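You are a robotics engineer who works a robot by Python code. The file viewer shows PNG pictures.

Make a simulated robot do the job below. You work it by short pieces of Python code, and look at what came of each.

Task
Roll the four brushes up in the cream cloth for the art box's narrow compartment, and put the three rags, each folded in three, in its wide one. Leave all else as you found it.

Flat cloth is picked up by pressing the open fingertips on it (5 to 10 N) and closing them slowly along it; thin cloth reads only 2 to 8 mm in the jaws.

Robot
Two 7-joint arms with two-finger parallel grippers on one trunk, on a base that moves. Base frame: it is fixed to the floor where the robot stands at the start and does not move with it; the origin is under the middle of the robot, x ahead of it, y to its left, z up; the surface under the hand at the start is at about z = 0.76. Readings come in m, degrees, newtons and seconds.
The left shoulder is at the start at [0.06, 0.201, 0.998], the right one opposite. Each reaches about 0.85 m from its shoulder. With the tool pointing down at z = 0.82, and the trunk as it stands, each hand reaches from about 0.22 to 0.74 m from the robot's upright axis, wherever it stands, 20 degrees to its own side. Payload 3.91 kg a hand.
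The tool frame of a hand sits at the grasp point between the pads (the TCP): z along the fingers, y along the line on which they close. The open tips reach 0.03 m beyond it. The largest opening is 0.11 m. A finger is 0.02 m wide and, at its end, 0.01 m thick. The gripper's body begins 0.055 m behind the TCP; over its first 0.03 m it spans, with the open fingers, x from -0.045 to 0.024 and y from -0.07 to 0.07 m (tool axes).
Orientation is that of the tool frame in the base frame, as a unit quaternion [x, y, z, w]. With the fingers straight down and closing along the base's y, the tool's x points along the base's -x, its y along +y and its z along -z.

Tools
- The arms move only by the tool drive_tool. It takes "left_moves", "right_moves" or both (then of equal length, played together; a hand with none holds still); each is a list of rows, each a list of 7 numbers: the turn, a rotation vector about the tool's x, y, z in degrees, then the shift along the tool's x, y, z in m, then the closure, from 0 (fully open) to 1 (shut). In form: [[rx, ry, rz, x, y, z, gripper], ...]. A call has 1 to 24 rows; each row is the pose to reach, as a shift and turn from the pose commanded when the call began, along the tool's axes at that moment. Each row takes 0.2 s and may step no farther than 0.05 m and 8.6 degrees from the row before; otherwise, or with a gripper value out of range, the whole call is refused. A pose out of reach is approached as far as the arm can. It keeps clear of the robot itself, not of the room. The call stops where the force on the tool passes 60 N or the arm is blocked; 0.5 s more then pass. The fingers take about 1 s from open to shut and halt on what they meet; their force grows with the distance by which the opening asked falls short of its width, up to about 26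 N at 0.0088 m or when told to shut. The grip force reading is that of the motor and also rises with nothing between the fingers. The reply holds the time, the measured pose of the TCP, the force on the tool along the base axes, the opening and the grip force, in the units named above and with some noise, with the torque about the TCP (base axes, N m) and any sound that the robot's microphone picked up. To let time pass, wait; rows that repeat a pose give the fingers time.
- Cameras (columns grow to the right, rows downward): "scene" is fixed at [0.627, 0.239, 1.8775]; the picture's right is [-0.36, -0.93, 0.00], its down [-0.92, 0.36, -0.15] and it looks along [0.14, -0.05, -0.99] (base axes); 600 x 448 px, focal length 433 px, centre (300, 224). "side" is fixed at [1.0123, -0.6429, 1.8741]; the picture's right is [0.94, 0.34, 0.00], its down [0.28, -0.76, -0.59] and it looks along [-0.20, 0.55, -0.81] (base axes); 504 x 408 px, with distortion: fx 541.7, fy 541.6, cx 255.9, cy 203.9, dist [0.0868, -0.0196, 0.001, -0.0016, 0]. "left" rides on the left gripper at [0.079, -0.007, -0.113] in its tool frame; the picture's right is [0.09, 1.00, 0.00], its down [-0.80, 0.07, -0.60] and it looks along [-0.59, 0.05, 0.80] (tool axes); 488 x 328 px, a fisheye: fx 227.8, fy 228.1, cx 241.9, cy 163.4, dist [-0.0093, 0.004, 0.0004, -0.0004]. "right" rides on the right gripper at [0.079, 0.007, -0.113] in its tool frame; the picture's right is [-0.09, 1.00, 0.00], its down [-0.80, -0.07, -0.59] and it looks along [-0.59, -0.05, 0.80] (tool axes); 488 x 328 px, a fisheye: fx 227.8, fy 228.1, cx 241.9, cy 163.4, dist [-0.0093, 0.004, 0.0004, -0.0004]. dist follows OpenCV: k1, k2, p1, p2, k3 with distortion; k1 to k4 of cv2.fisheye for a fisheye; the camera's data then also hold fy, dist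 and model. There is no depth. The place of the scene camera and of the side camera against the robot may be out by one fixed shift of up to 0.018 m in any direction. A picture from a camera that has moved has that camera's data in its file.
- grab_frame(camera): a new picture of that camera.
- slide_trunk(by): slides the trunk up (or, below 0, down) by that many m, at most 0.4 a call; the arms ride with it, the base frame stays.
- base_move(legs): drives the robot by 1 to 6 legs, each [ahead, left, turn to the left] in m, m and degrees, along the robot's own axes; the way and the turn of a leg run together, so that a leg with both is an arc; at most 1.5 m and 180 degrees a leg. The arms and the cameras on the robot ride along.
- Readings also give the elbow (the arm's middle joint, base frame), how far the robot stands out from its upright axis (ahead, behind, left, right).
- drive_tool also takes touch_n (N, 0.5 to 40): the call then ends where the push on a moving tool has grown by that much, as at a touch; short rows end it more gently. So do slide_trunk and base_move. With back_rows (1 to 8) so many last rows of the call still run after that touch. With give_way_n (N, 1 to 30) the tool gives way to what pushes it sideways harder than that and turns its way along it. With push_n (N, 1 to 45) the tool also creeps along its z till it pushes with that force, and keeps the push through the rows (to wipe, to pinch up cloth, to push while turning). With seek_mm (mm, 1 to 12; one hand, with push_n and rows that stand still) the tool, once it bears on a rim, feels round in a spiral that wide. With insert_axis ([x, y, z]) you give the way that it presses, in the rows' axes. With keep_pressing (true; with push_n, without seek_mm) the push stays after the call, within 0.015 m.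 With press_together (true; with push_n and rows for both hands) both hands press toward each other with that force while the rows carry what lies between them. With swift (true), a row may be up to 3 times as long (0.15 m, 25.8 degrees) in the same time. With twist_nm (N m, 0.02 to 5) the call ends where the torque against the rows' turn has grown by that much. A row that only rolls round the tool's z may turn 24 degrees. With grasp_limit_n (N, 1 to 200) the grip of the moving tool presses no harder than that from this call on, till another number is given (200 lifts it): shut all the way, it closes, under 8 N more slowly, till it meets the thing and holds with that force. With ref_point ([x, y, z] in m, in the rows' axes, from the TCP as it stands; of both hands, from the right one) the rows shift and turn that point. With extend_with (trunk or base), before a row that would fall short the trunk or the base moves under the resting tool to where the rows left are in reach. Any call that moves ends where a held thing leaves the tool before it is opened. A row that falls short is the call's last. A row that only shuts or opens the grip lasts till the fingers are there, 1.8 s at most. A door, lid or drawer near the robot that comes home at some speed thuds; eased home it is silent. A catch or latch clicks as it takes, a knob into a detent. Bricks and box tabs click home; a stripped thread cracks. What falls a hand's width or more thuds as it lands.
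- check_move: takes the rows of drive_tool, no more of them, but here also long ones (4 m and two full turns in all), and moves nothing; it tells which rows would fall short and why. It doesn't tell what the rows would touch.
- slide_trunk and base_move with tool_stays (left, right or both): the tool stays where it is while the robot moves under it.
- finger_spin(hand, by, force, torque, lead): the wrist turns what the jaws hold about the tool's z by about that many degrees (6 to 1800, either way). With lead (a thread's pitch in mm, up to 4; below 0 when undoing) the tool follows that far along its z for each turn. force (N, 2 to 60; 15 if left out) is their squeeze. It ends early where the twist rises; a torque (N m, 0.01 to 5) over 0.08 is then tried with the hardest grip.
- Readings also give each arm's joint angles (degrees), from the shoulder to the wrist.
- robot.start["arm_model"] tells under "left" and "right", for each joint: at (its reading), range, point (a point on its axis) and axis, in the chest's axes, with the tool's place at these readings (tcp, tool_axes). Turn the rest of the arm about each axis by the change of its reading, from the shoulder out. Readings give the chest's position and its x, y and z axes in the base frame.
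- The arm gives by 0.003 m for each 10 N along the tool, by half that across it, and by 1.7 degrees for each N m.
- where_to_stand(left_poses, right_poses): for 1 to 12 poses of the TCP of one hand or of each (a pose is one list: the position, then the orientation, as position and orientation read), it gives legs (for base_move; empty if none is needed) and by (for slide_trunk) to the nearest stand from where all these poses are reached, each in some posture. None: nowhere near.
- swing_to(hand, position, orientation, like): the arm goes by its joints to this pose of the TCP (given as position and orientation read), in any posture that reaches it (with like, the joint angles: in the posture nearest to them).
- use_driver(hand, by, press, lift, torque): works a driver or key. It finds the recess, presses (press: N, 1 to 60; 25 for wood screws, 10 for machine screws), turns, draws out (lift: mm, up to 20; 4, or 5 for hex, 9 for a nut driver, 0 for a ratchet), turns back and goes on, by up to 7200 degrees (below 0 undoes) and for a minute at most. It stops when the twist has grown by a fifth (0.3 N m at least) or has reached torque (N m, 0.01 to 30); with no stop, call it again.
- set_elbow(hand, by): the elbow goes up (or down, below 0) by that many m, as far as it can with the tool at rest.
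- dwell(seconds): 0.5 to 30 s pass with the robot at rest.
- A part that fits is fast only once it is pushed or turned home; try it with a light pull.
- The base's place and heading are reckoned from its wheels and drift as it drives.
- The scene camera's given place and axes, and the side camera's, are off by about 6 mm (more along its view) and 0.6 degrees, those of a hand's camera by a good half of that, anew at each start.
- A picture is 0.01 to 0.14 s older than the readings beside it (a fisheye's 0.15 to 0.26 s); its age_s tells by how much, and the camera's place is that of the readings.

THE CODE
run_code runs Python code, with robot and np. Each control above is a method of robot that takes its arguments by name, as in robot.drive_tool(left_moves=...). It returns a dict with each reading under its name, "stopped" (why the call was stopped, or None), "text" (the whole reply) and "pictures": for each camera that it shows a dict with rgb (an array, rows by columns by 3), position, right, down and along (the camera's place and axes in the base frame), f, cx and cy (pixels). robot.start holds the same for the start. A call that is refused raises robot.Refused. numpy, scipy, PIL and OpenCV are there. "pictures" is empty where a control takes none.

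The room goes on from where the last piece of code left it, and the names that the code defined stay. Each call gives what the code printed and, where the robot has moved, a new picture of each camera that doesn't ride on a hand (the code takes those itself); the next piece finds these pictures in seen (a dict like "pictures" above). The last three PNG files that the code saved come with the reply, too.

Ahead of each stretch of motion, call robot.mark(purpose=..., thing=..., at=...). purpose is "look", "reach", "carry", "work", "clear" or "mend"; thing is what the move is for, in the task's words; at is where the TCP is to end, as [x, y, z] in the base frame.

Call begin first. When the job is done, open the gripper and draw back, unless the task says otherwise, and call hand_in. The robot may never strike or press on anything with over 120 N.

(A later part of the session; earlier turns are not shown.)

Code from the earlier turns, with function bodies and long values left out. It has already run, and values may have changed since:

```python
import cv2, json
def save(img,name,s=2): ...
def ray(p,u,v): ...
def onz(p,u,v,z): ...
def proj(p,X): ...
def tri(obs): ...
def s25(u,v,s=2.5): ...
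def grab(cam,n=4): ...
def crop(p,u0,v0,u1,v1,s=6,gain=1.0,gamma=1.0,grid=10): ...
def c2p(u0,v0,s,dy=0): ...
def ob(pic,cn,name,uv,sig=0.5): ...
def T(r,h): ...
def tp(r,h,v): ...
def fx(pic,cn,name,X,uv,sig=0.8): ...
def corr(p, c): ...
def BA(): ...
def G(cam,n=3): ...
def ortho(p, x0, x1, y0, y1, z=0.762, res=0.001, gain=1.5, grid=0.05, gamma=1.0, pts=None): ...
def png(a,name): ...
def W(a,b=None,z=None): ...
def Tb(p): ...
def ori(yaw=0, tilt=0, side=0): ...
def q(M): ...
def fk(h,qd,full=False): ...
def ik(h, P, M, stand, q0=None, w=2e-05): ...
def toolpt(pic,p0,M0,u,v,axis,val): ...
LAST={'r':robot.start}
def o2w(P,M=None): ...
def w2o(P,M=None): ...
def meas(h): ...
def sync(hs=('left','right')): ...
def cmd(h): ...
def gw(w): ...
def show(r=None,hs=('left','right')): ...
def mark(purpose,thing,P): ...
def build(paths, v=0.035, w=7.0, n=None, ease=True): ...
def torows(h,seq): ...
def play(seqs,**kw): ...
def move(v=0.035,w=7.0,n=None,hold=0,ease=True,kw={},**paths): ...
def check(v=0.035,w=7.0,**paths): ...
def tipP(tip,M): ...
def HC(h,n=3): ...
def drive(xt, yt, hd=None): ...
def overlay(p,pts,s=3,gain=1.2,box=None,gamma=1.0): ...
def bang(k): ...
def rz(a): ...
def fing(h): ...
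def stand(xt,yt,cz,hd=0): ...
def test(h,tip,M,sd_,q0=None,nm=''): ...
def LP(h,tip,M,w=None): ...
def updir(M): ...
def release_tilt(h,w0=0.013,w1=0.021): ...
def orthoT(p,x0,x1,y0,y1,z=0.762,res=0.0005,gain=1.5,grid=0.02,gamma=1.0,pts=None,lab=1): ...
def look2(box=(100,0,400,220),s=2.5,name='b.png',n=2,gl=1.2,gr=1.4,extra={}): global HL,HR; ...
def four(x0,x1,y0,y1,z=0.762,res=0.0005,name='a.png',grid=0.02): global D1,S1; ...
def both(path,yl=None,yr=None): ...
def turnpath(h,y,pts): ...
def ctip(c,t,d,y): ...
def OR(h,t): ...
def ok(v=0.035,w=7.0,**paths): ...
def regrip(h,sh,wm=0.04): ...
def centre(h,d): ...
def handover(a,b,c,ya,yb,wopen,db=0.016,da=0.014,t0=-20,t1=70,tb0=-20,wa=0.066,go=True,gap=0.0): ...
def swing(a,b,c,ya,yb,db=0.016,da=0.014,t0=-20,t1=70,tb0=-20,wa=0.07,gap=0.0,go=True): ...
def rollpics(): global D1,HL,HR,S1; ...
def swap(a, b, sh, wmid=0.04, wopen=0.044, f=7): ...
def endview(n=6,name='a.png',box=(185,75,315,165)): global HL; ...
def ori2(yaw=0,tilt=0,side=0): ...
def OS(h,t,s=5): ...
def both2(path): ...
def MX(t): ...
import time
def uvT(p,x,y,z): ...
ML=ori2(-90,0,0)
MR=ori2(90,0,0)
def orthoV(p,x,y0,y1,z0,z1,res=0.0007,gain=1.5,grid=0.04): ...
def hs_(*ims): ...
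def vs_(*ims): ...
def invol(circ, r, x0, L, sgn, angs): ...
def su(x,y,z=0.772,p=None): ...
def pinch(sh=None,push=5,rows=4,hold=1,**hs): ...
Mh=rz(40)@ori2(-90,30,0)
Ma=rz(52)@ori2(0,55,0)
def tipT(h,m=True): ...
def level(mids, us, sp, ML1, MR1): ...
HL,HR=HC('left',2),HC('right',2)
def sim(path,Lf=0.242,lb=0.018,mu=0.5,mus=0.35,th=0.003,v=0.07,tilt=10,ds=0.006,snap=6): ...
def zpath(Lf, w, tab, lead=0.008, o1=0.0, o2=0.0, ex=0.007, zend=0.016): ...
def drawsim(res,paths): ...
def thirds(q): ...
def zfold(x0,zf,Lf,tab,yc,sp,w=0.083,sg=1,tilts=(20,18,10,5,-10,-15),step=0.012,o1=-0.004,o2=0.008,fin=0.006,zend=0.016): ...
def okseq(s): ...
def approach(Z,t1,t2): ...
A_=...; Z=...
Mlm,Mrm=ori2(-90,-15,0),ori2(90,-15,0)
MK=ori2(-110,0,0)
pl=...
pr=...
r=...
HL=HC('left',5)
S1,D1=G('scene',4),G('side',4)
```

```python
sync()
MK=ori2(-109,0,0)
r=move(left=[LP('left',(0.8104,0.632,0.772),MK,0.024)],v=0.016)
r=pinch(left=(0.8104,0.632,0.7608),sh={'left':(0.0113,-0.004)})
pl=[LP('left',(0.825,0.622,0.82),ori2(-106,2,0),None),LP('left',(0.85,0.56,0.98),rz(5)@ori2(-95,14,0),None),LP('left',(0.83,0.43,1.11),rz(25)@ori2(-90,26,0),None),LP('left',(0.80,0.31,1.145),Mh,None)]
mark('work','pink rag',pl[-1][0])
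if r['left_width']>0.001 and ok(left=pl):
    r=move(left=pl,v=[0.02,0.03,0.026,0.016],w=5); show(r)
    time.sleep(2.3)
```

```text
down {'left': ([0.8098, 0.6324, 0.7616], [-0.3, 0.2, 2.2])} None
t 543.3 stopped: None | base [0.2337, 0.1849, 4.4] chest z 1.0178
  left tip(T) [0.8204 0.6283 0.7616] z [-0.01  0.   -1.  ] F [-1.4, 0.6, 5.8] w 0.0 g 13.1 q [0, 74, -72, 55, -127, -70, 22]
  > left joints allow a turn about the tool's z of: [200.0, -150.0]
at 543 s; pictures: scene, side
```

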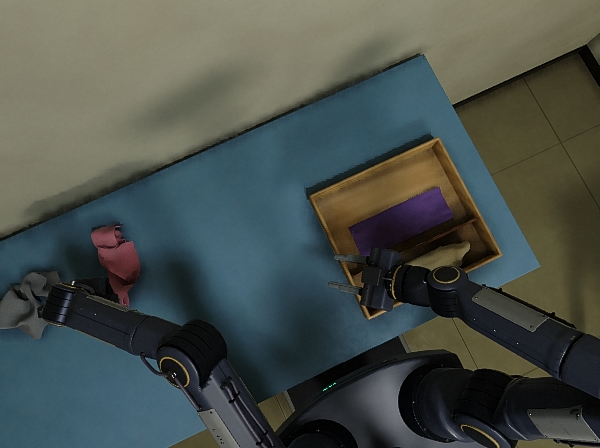

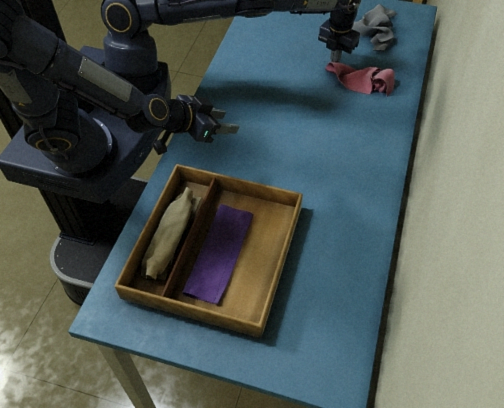

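```python
def hang(n=2):
    global HL,HR,D1,S1
    time.sleep(2.3)
    HL,HR=HC('left',1),HC('right',1); D1=G('side',n); S1=G('scene',n)
    png(hs_(crop(HL,80,20,300,190,s=4,gain=1.5,gamma=.8,grid=10),crop(HR,170,40,310,200,s=4.3,gain=1.6,gamma=.8,grid=10)),'b.png')
    png(hs_(crop(D1,245,10,365,155,s=6,gain=1.8,gamma=.8,grid=10),crop(S1,190,200,310,320,s=6,gain=2.2,gamma=.8,grid=10)),'a.png')
hang()
```

```text
at 543 s; pictures: b.png, a.png
```

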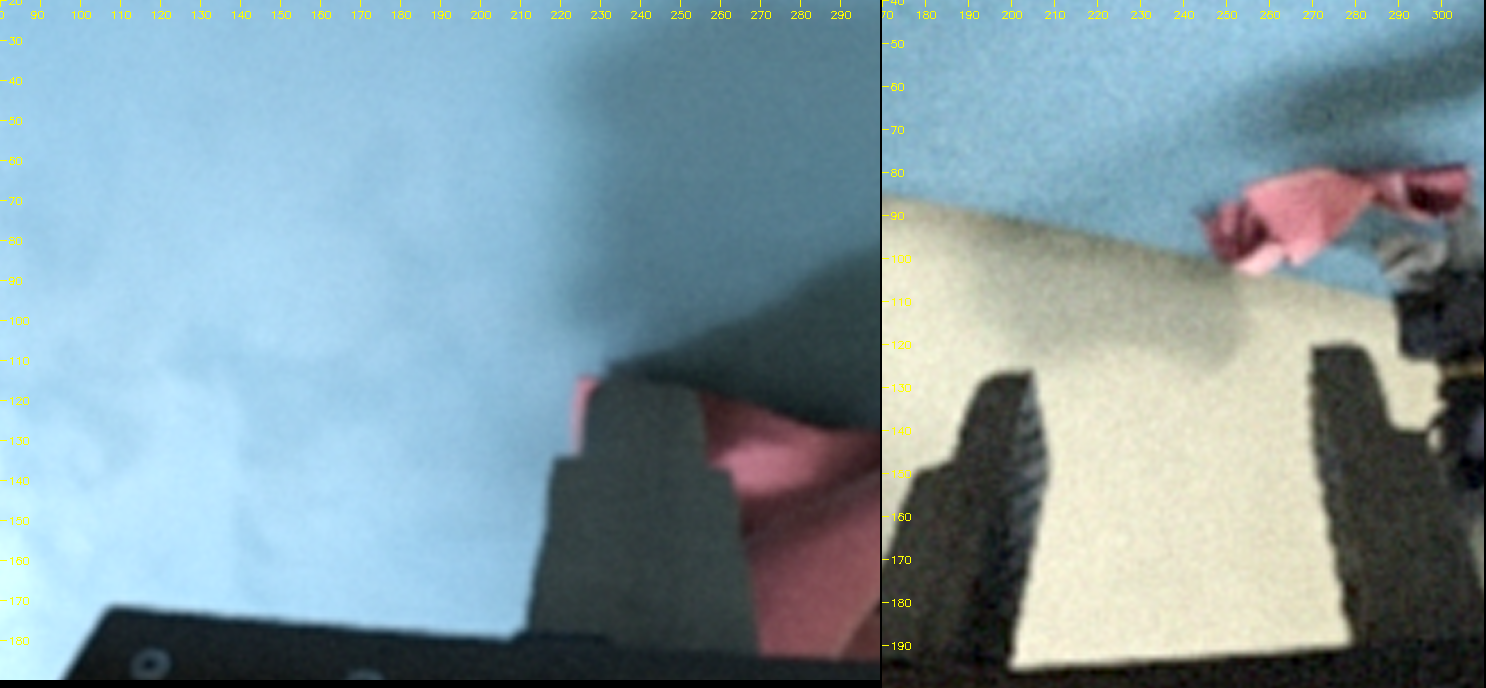

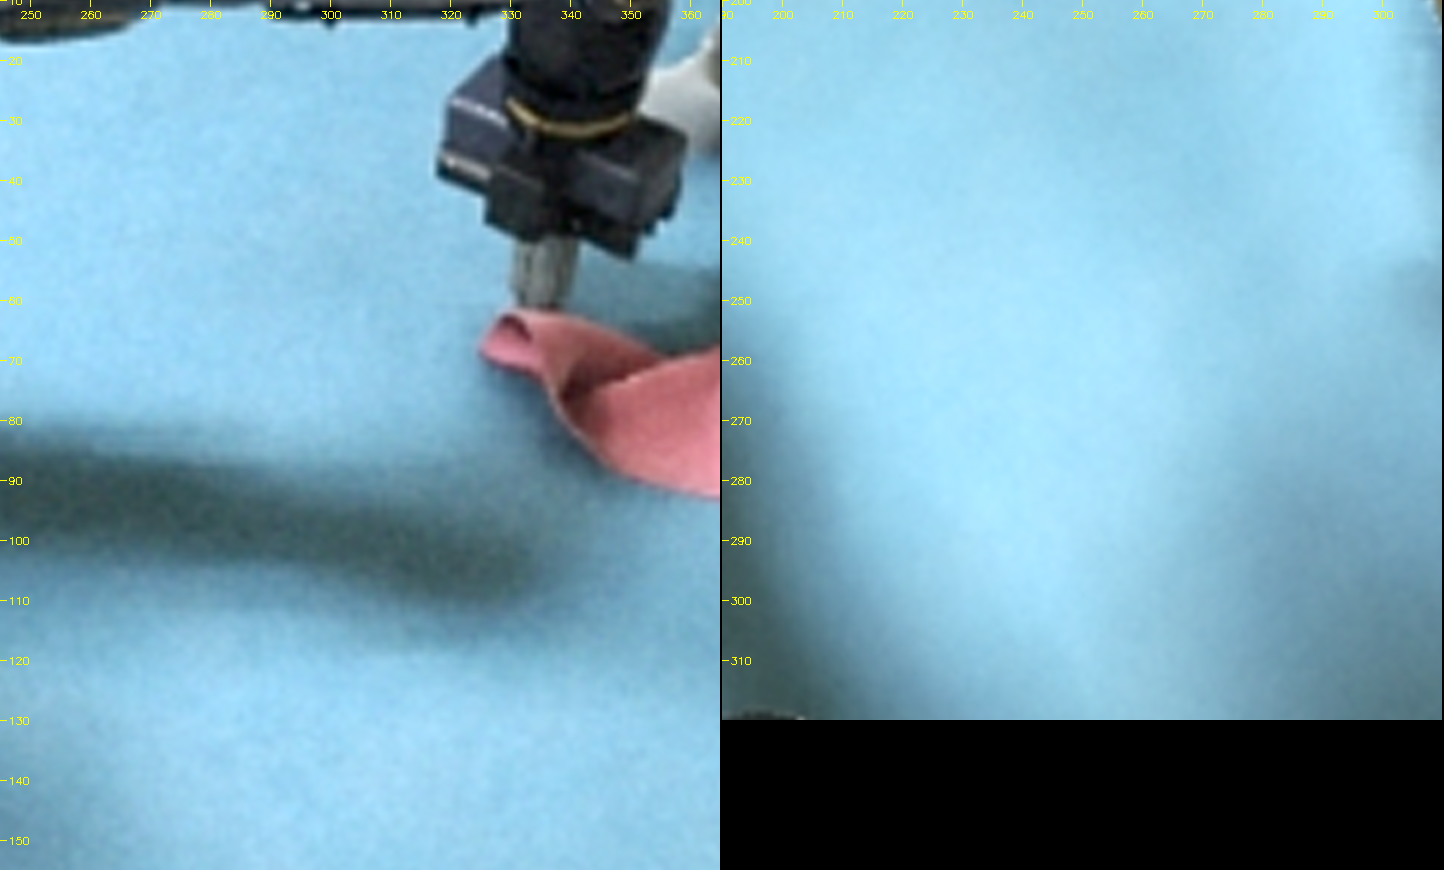

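```python
sync()
MK4=rz(-19)@ori2(-90,4,0)
mark('mend','pink rag',LP('left',(0.814,0.631,0.762),MK4)[0])
r=move(left=[LP('left',(0.819,0.629,0.770),MK,0.004),LP('left',(0.814,0.631,0.774),MK4,0.028)],n=3,hold=1,ease=False); show(r,('left',))
HL=HC('left',4)
png(hs_(overlay(HL,fing('left'),box=(190,70,320,190),s=5,gain=1.6),orthoT(HL,0.78,0.87,0.58,0.67,z=0.762,res=0.00015,grid=0.01,gain=1.6,gamma=.8)),'b.png')
```

```text
t 544.5 stopped: None | base [0.2337, 0.1849, 4.4] chest z 1.0178
  left tip(T) [0.8145 0.6305 0.7712] z [ 0.07 -0.02 -1.  ] F [0.2, 0.7, -0.1] w 0.0281 g 0.0 q [-1, 70, -70, 62, -125, -66, 16]
  > left joints allow a turn about the tool's z of: [200.0, -160.0]
at 544 s; pictures: scene, side, b.png
```

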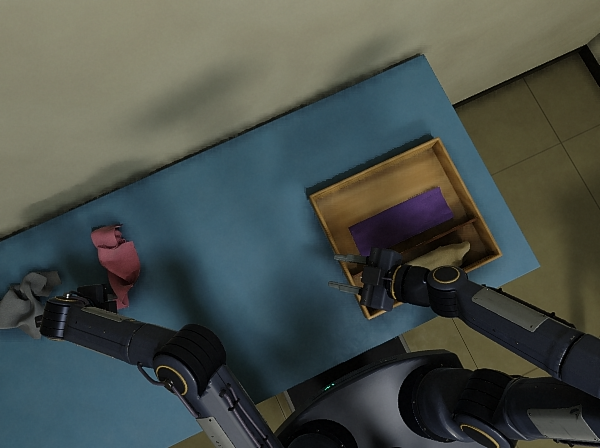

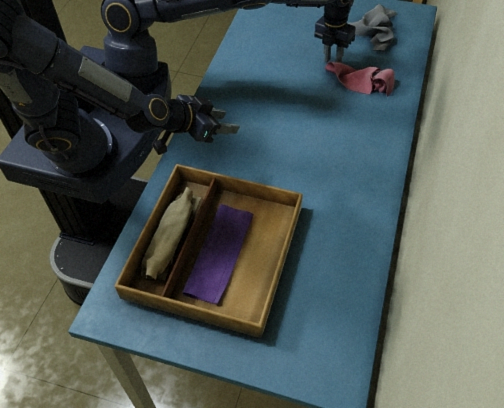

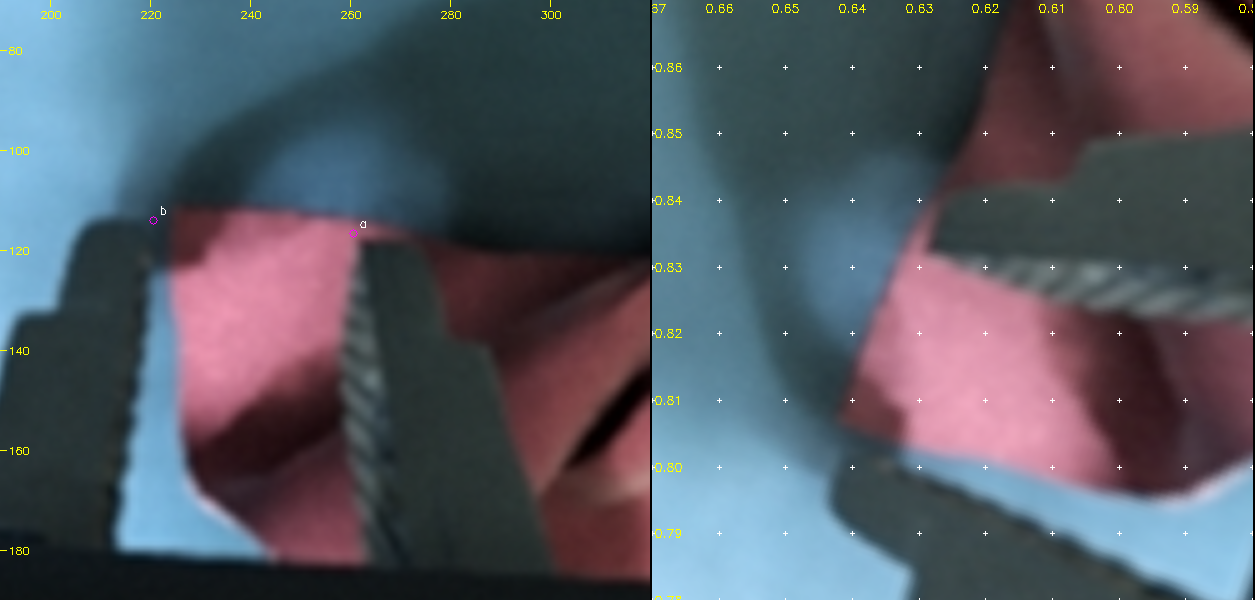

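```python
MK3=rz(-19)@ori2(-90,3,0)
r=move(left=[LP('left',(0.8125,0.631,0.768),MK3,0.028)],n=1)
r=pinch(left=(0.8125,0.631,0.7608),sh={'left':(0.006,-0.002)},rows=6,push=7)
HL=HC('left',3); png(overlay(HL,fing('left'),box=(190,70,320,190),s=5,gain=1.6),'b.png')
```

```text
down {'left': ([0.8124, 0.631, 0.7613], [0.1, 0.7, 0.4])} None
t 547.1 stopped: None | base [0.2337, 0.1849, 4.4] chest z 1.0178
  left tip(T) [0.8185 0.6297 0.7613] z [ 0.06 -0.02 -1.  ] F [-1.4, 1.1, 6.4] w 0.0032 g 4.0 q [0, 72, -70, 60, -125, -66, 18]
  > left joints allow a turn about the tool's z of: [200.0, -160.0]
at 547 s; pictures: scene, side, b.png
```

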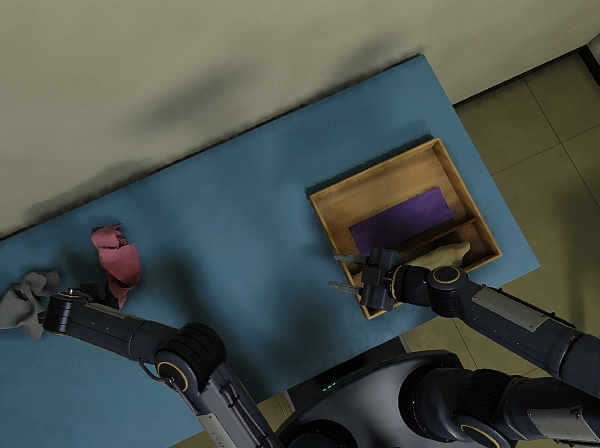

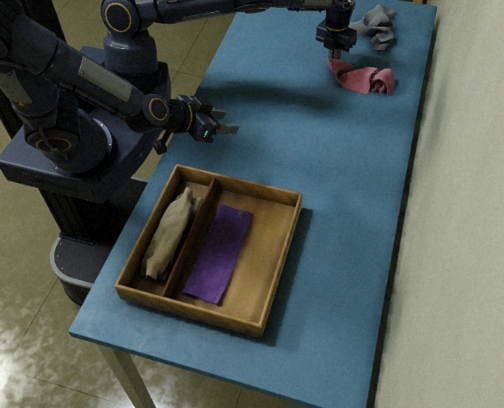

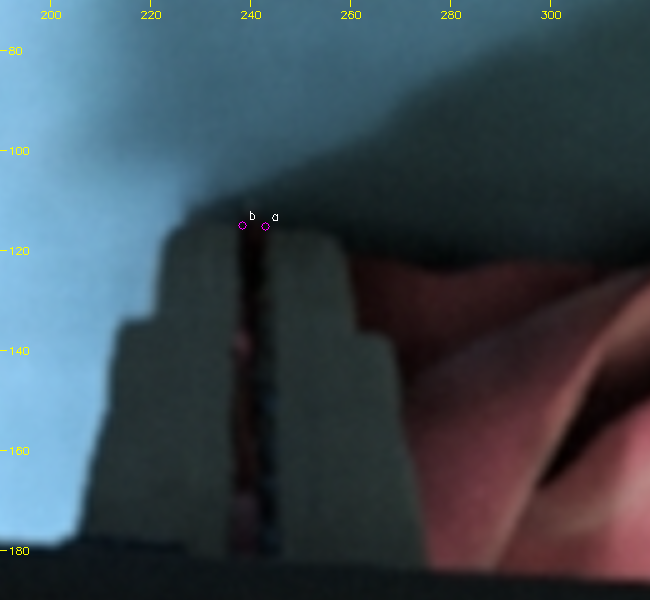

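```python
sync()
mark('work','pink rag',pl[-1][0])
r=move(left=pl[:1],v=0.02,kw=dict(grasp_limit_n=200)); show(r,('left',))
if r['left_width']>0.001 and ok(left=pl[1:]):
    r=move(left=pl[1:],v=[0.03,0.026,0.016],w=5); show(r)
    hang()
```

```text
t 548.3 stopped: None | base [0.2337, 0.1849, 4.4] chest z 1.0177
  left tip(T) [0.8255 0.6214 0.817 ] z [ 0.03 -0.01 -1.  ] F [-0.1, 0.6, 0.0] w 0.0022 g 25.9 q [-3, 68, -74, 58, -128, -72, 24]
  > left joints allow a turn about the tool's z of: [210.0, -150.0]
16 rows: every row is in reach
t 553.9 stopped: None | base [0.2337, 0.1849, 4.4] chest z 1.0178
  left tip(T) [0.801  0.3109 1.1423] z [ 0.38  0.31 -0.87] F [0.0, 0.7, 0.2] w 0.0022 g 26.0 q [-65, 70, -113, 69, -133, -84, 108]
  right tip(T) [0.6596 0.1191 0.9705] z [ 0.5   0.65 -0.58] F [0.0, 0.1, 0.0] w 0.0448 g 0.1 q [-26, 9, -20, 135, 89, 23, -132]
  > left joints allow a turn about the tool's z of: [290.0, -70.0]
at 556 s; pictures: scene, side, b.png, a.png
```

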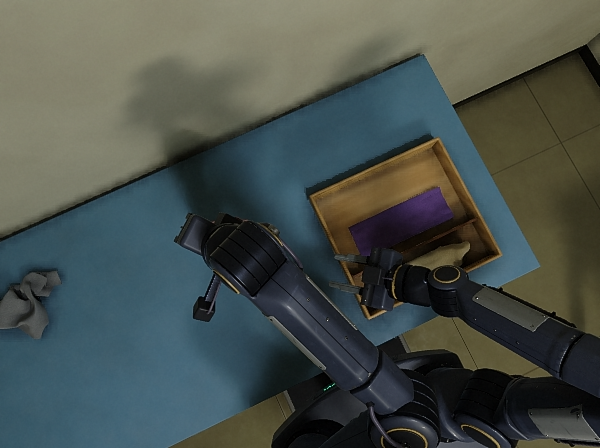

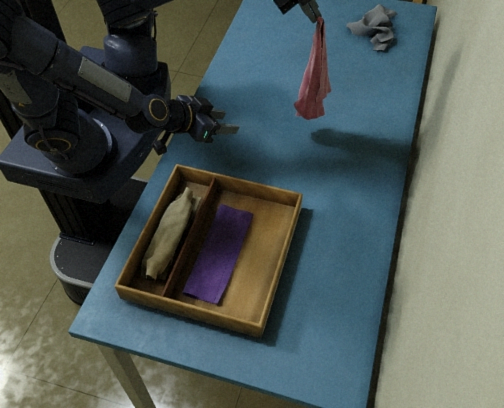

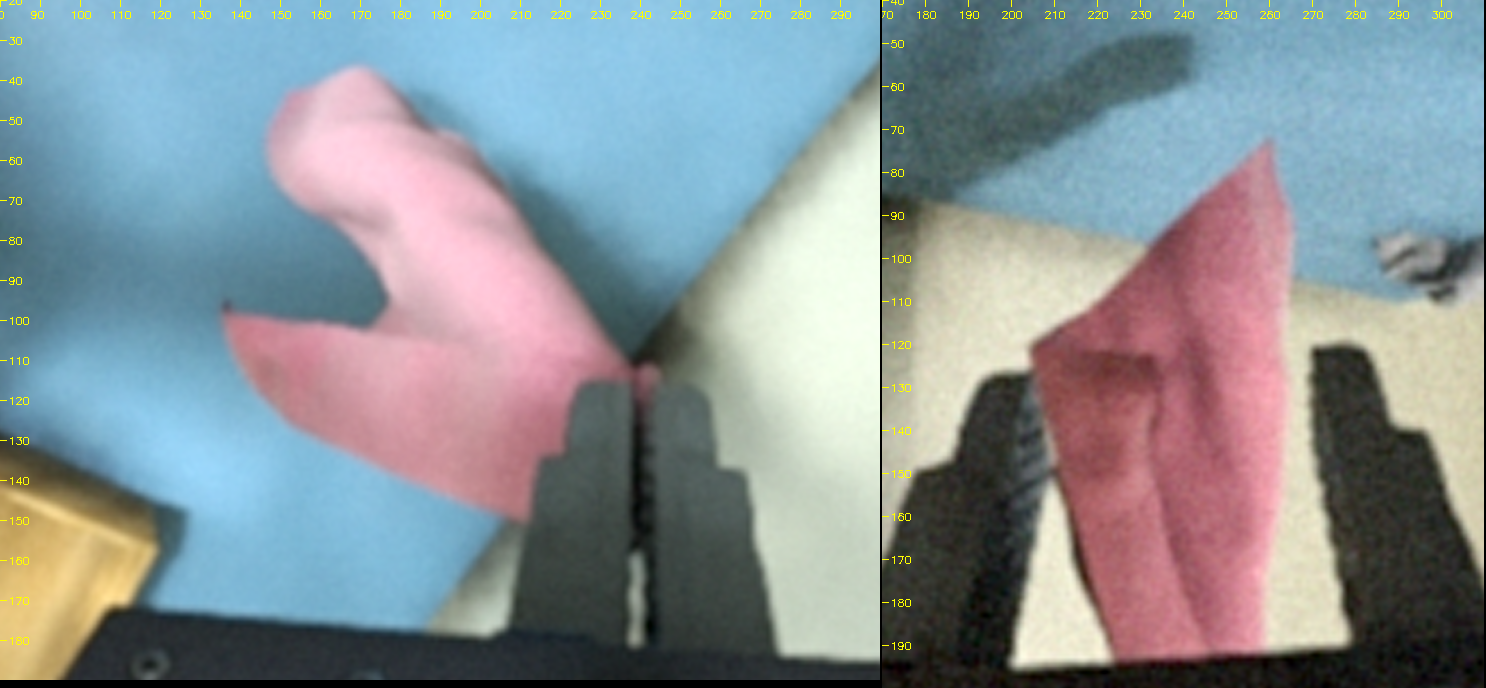

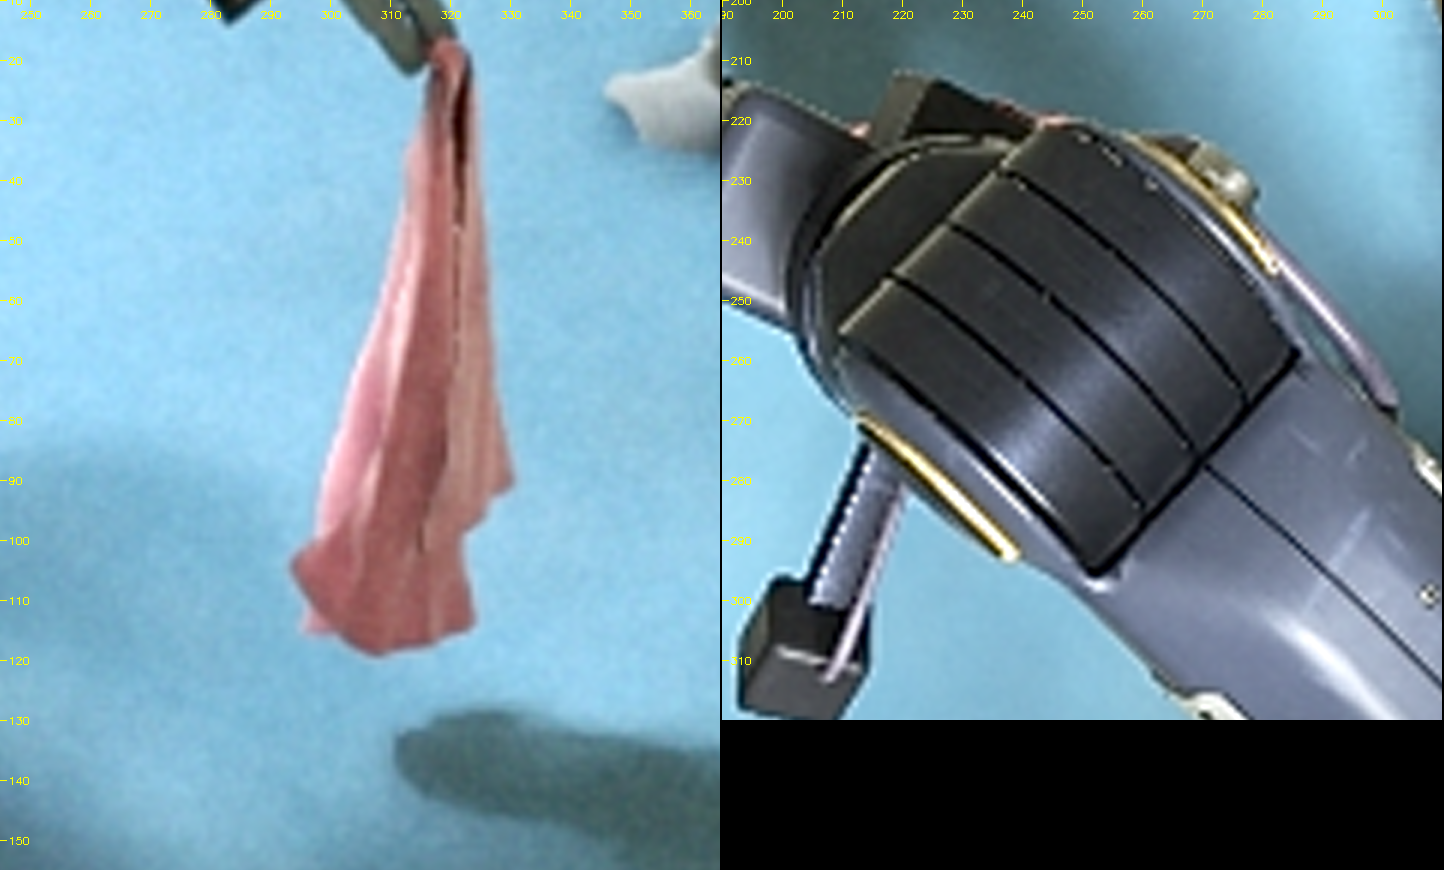

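```python
time.sleep(2.3)
HL,HR=HC('left',3),HC('right',5); D1=G('side',5)
png(hs_(crop(HL,120,25,225,160,s=6,gain=1.3,gamma=1,grid=10),crop(HR,195,65,275,195,s=6.3,gain=1.7,gamma=1,grid=10),crop(D1,285,50,340,130,s=10,gain=1.7,gamma=1,grid=10)),'b.png')
print(LAST['r']['time'])
```

```text
553.9
at 556 s; pictures: b.png
```

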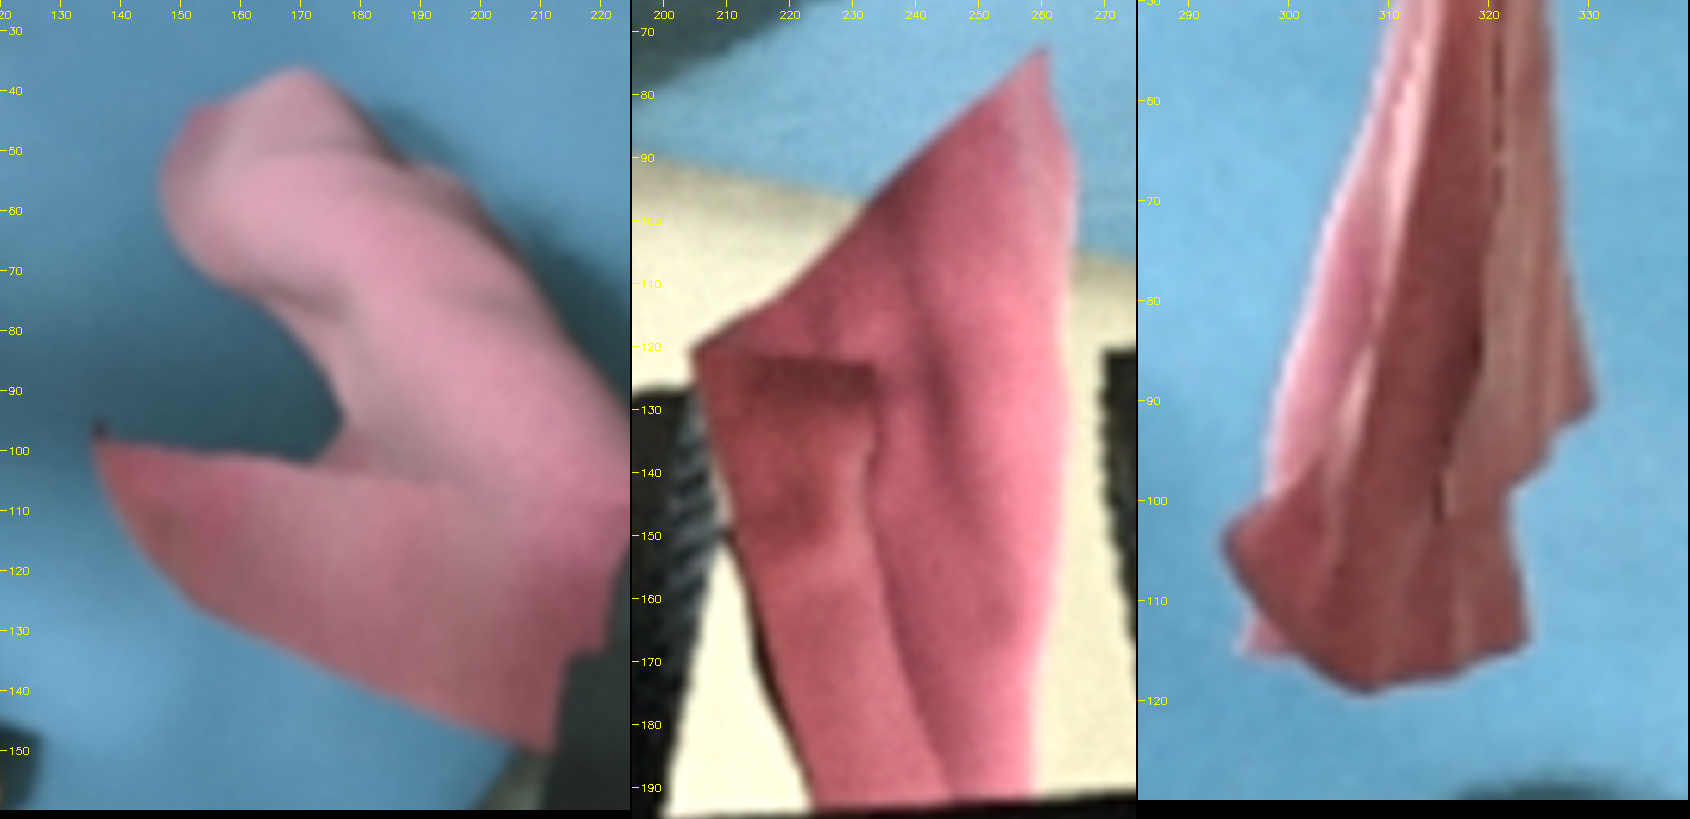

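```python
def epi(p,uv,q,poly):
    # point of the ray (p,uv) that meets the outline poly seen in q
    o,d=ray(p,*uv); ts=np.linspace(0.05,0.6,1101) if p.get('model')=='fisheye' else np.linspace(0.8,1.6,1601); X=o+ts[:,None]*d; U=proj(q,X)
    poly=np.array(poly,float); pp=np.vstack([np.linspace(poly[i],poly[i+1],40) for i in range(len(poly)-1)])
    D=np.linalg.norm(U[:,None]-pp[None],axis=2).min(1); k=D.argmin(); return Tb(X[k]).round(4),D[k].round(1)
tipL=tipT('left')
for nm,obs in dict(c=[(HL,137,96),(HR,233,123)],c2=[(D1,293.3,104),(HR,233,123)],low=[(D1,295,115.5),(HR,260.5,72.5)],f1=[(D1,324,114),(HR,204.5,120.5)],f2=[(D1,307,119),(HR,204.5,120.5)],f3=[(D1,331,90),(HR,204.5,120.5)]).items():
    X,e=tri(obs); X=Tb(X); print(nm,X.round(4),e,'dist',np.linalg.norm(X-tipL).round(3),'HL',np.ravel(proj(HL,W(*X))).round(0))
for uv in ((233,133),(231.5,143),(233.5,157),(237,170),(245,191)):
    print(uv,epi(HR,uv,HL,[(136,98),(160,101),(172,102),(195,104),(222,110)]),epi(HR,uv,D1,[(293.3,104),(298,100),(303,95),(308,84),(312,60)]))
for uv in ((224,122),(214,121)): print('lower',uv,epi(HR,uv,D1,[(293.3,104),(297,112),(302,116.5),(307,119),(316,118),(324,114)]))
```

```text
c [0.7825 0.2493 0.9318] [0.0002, 0.0002] dist 0.22 HL [137.  96.]
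c2 [0.7762 0.2452 0.9346] [0.0023, 0.0023] dist 0.219 HL [132.  97.]
low [0.7679 0.3136 0.835 ] [0.0027, 0.0027] dist 0.309 HL [145.  48.]
f1 [0.8522 0.2538 0.9154] [0.0012, 0.0012] dist 0.24 HL [172. 110.]
f2 [0.8164 0.221  0.9228] [0.001, 0.001] dist 0.238 HL [144. 119.]
f3 [0.8641 0.2883 0.9296] [0.0282, 0.0282] dist 0.223 HL [191.  99.]
(233, 133) (array([0.7861, 0.2518, 0.9466]), np.float64(0.1)) (array([0.7835, 0.2489, 0.9471]), np.float64(0.0))
(231.5, 143) (array([0.8006, 0.2622, 0.9606]), np.float64(0.1)) (array([0.7945, 0.2556, 0.9612]), np.float64(0.1))
(233.5, 157) (array([0.8095, 0.2738, 0.9831]), np.float64(0.1)) (array([0.8013, 0.265 , 0.9833]), np.float64(0.1))
(237, 170) (array([0.8126, 0.2832, 1.0057]), np.float64(0.2)) (array([0.8026, 0.2721, 1.005 ]), np.float64(0.1))
(245, 191) (array([0.8085, 0.2949, 1.0439]), np.float64(0.2)) (array([0.8027, 0.2881, 1.0426]), np.float64(0.0))
lower (224, 122) (array([0.7858, 0.2337, 0.9306]), np.float64(0.0))
lower (214, 121) (array([0.7979, 0.2248, 0.9275]), np.float64(0.1))
at 556 s; pictures: none, as the robot has not moved
```

```python
sync()
Mh2=rz(95)@ori2(-90,30,0); Ma2=rz(30)@ori2(0,58,0)
a_=np.array([0.810,0.2595,0.936]); f_=Tb(Ma2[:,2])
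pl=[LP('left',(0.77,0.31,1.143),Mh2,None)]; pr=[LP('right',tuple(a_-0.085*f_),Ma2,0.036)]
mark('reach','pink rag',pr[-1][0])
if ok(left=pl,right=pr):
    r=move(left=pl,right=pr,v=0.014,w=4.5); show(r)
    time.sleep(2.3)
```

```text
9 rows: every row is in reach
!! off target right [-0.0072 -0.011  -0.0009] 1.8
t 561.0 stopped: None | base [0.2337, 0.1849, 4.4] chest z 1.0177
  left tip(T) [0.7713 0.3099 1.1433] z [-0.03  0.5  -0.87] F [-0.4, 0.4, 0.3] w 0.0022 g 26.6 q [-54, 66, -97, 44, -156, -109, 169]
  right tip(T) [0.7392 0.2136 0.9801] z [ 0.72  0.45 -0.53] F [-0.3, 0.3, 0.1] w 0.0359 g 0.2 q [-68, 34, -45, 123, 158, 19, -158]
  > right hand out of reach, approached as far as the arm can: row 13 (row 13: the arm would meet the other arm; short by 0.008 m and 1.0 degrees)
  > left joints allow a turn about the tool's z of: [340.0, 0.0]
  > right joints allow a turn about the tool's z of: [330.0, 0.0]
at 561 s; pictures: scene, side
```

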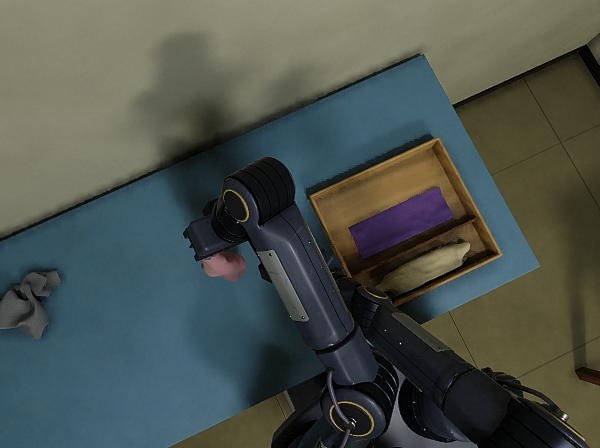

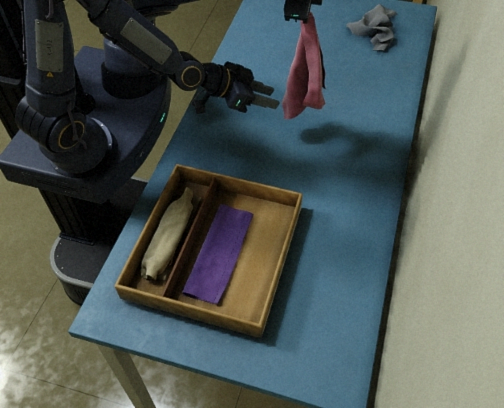

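```python
hang()
```

```text
at 563 s; pictures: b.png, a.png
```

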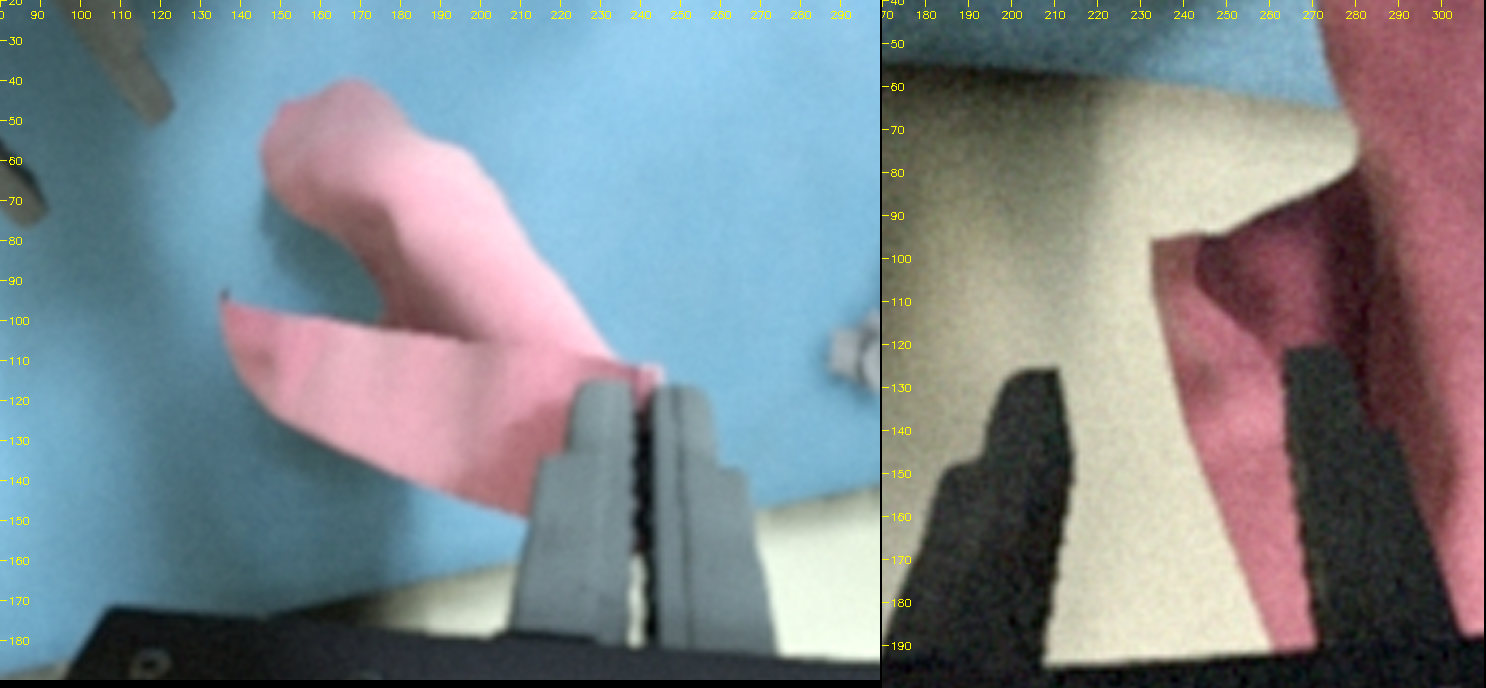

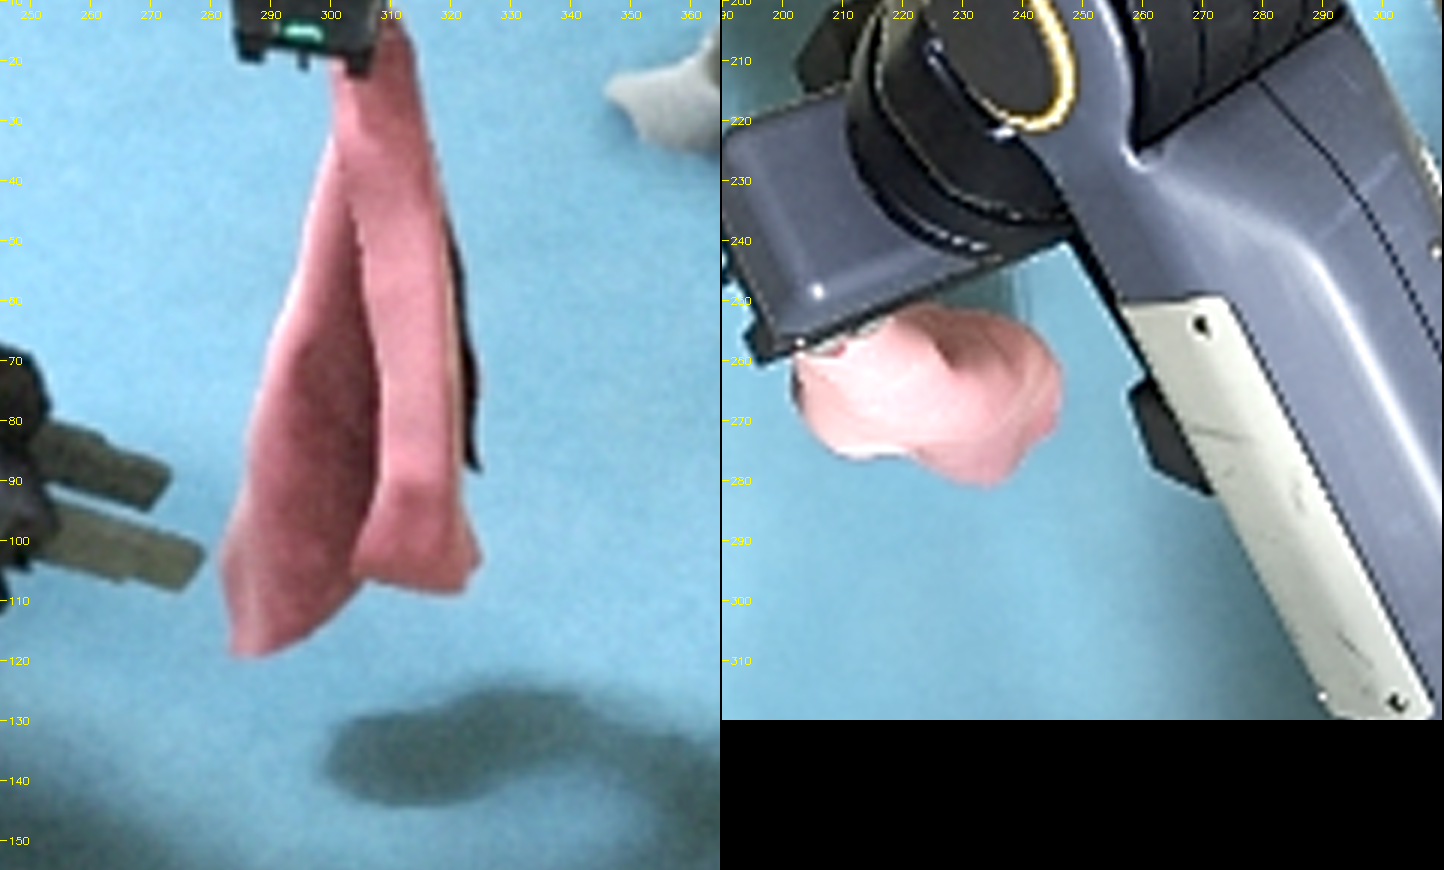

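```python
X,e=tri([(HL,136,93),(HR,232.5,95.5)]); print(Tb(X),e)
print(proj(D1,X[None]))
show()
print(LAST['r']['text'])
png(np.hstack([cv2.resize(np.asarray(D1['rgb']).astype(np.uint8),None,fx=1.5,fy=1.5),cv2.resize(np.asarray(S1['rgb']).astype(np.uint8),(820,612))]),'a.png')
png(np.hstack([cv2.resize(np.asarray(p['rgb']).astype(np.uint8),None,fx=1.6,fy=1.6) for p in(HL,HR)]),'b.png')
```

```text
[0.80517859 0.25307096 0.93222832] [0.0062, 0.0062]
[[305.83610534 105.82859915]]
t 561.0 stopped: None | base [0.2337, 0.1849, 4.4] chest z 1.0177
  left tip(T) [0.7713 0.3099 1.1433] z [-0.03  0.5  -0.87] F [-0.4, 0.4, 0.3] w 0.0022 g 26.6 q [-54, 66, -97, 44, -156, -109, 169]
  right tip(T) [0.7392 0.2136 0.9801] z [ 0.72  0.45 -0.53] F [-0.3, 0.3, 0.1] w 0.0359 g 0.2 q [-68, 34, -45, 123, 158, 19, -158]
  > right hand out of reach, approached as far as the arm can: row 13 (row 13: the arm would meet the other arm; short by 0.008 m and 1.0 degrees)
  > left joints allow a turn about the tool's z of: [340.0, 0.0]
  > right joints allow a turn about the tool's z of: [330.0, 0.0]
time: 561.0
left_position: [0.7504, 0.3467, 1.1693]
left_orientation: [-0.057, 0.964, 0.259, -0.018]
left_ft_force: [-0.4, 0.4, 0.3]
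left_moment: [-0.08, 0.0, -0.09]
left_width: 0.0022
left_gripper_force: 26.6
left_joint angles: [-54.3, 66.3, -96.7, 44.5, -156.4, -109.3, 169.1]
left_elbow: [0.473, 0.214, 1.232]
right_position: [0.7023, 0.2485, 0.996]
right_orientation: [-0.269, 0.832, 0.147, 0.462]
right_ft_force: [-0.3, 0.3, 0.1]
right_moment: [-0.02, -0.03, -0.05]
right_width: 0.0359
right_gripper_force: 0.2
right_joint angles: [-68.4, 34.1, -44.6, 123.3, 158.2, 19.1, -157.5]
right_elbow: [0.373, 0.063, 1.341]
right hand out of reach, approached as far as the arm can: row 13 (row 13: the arm would meet the other arm; short by 0.008 m and 1.0 degrees)
left joints allow a turn about the tool's z of: [340.0, 0.0]
right joints allow a turn about the tool's z of: [330.0, 0.0]
trunk travel left (down, up): [-0.462, 0.128]
robot x, y, heading: [0.2337, 0.1849, 4.4]
stands out: [0.58, 0.29, 0.3, 0.29]
chest position: [0.2359, 0.1848, 1.0177]
chest axes: [[0.9975, 0.0708, -0.0018], [-0.0708, 0.9975, 0.0002], [0.0018, -0.0001, 1.0]]
at 563 s; pictures: a.png, b.png
```

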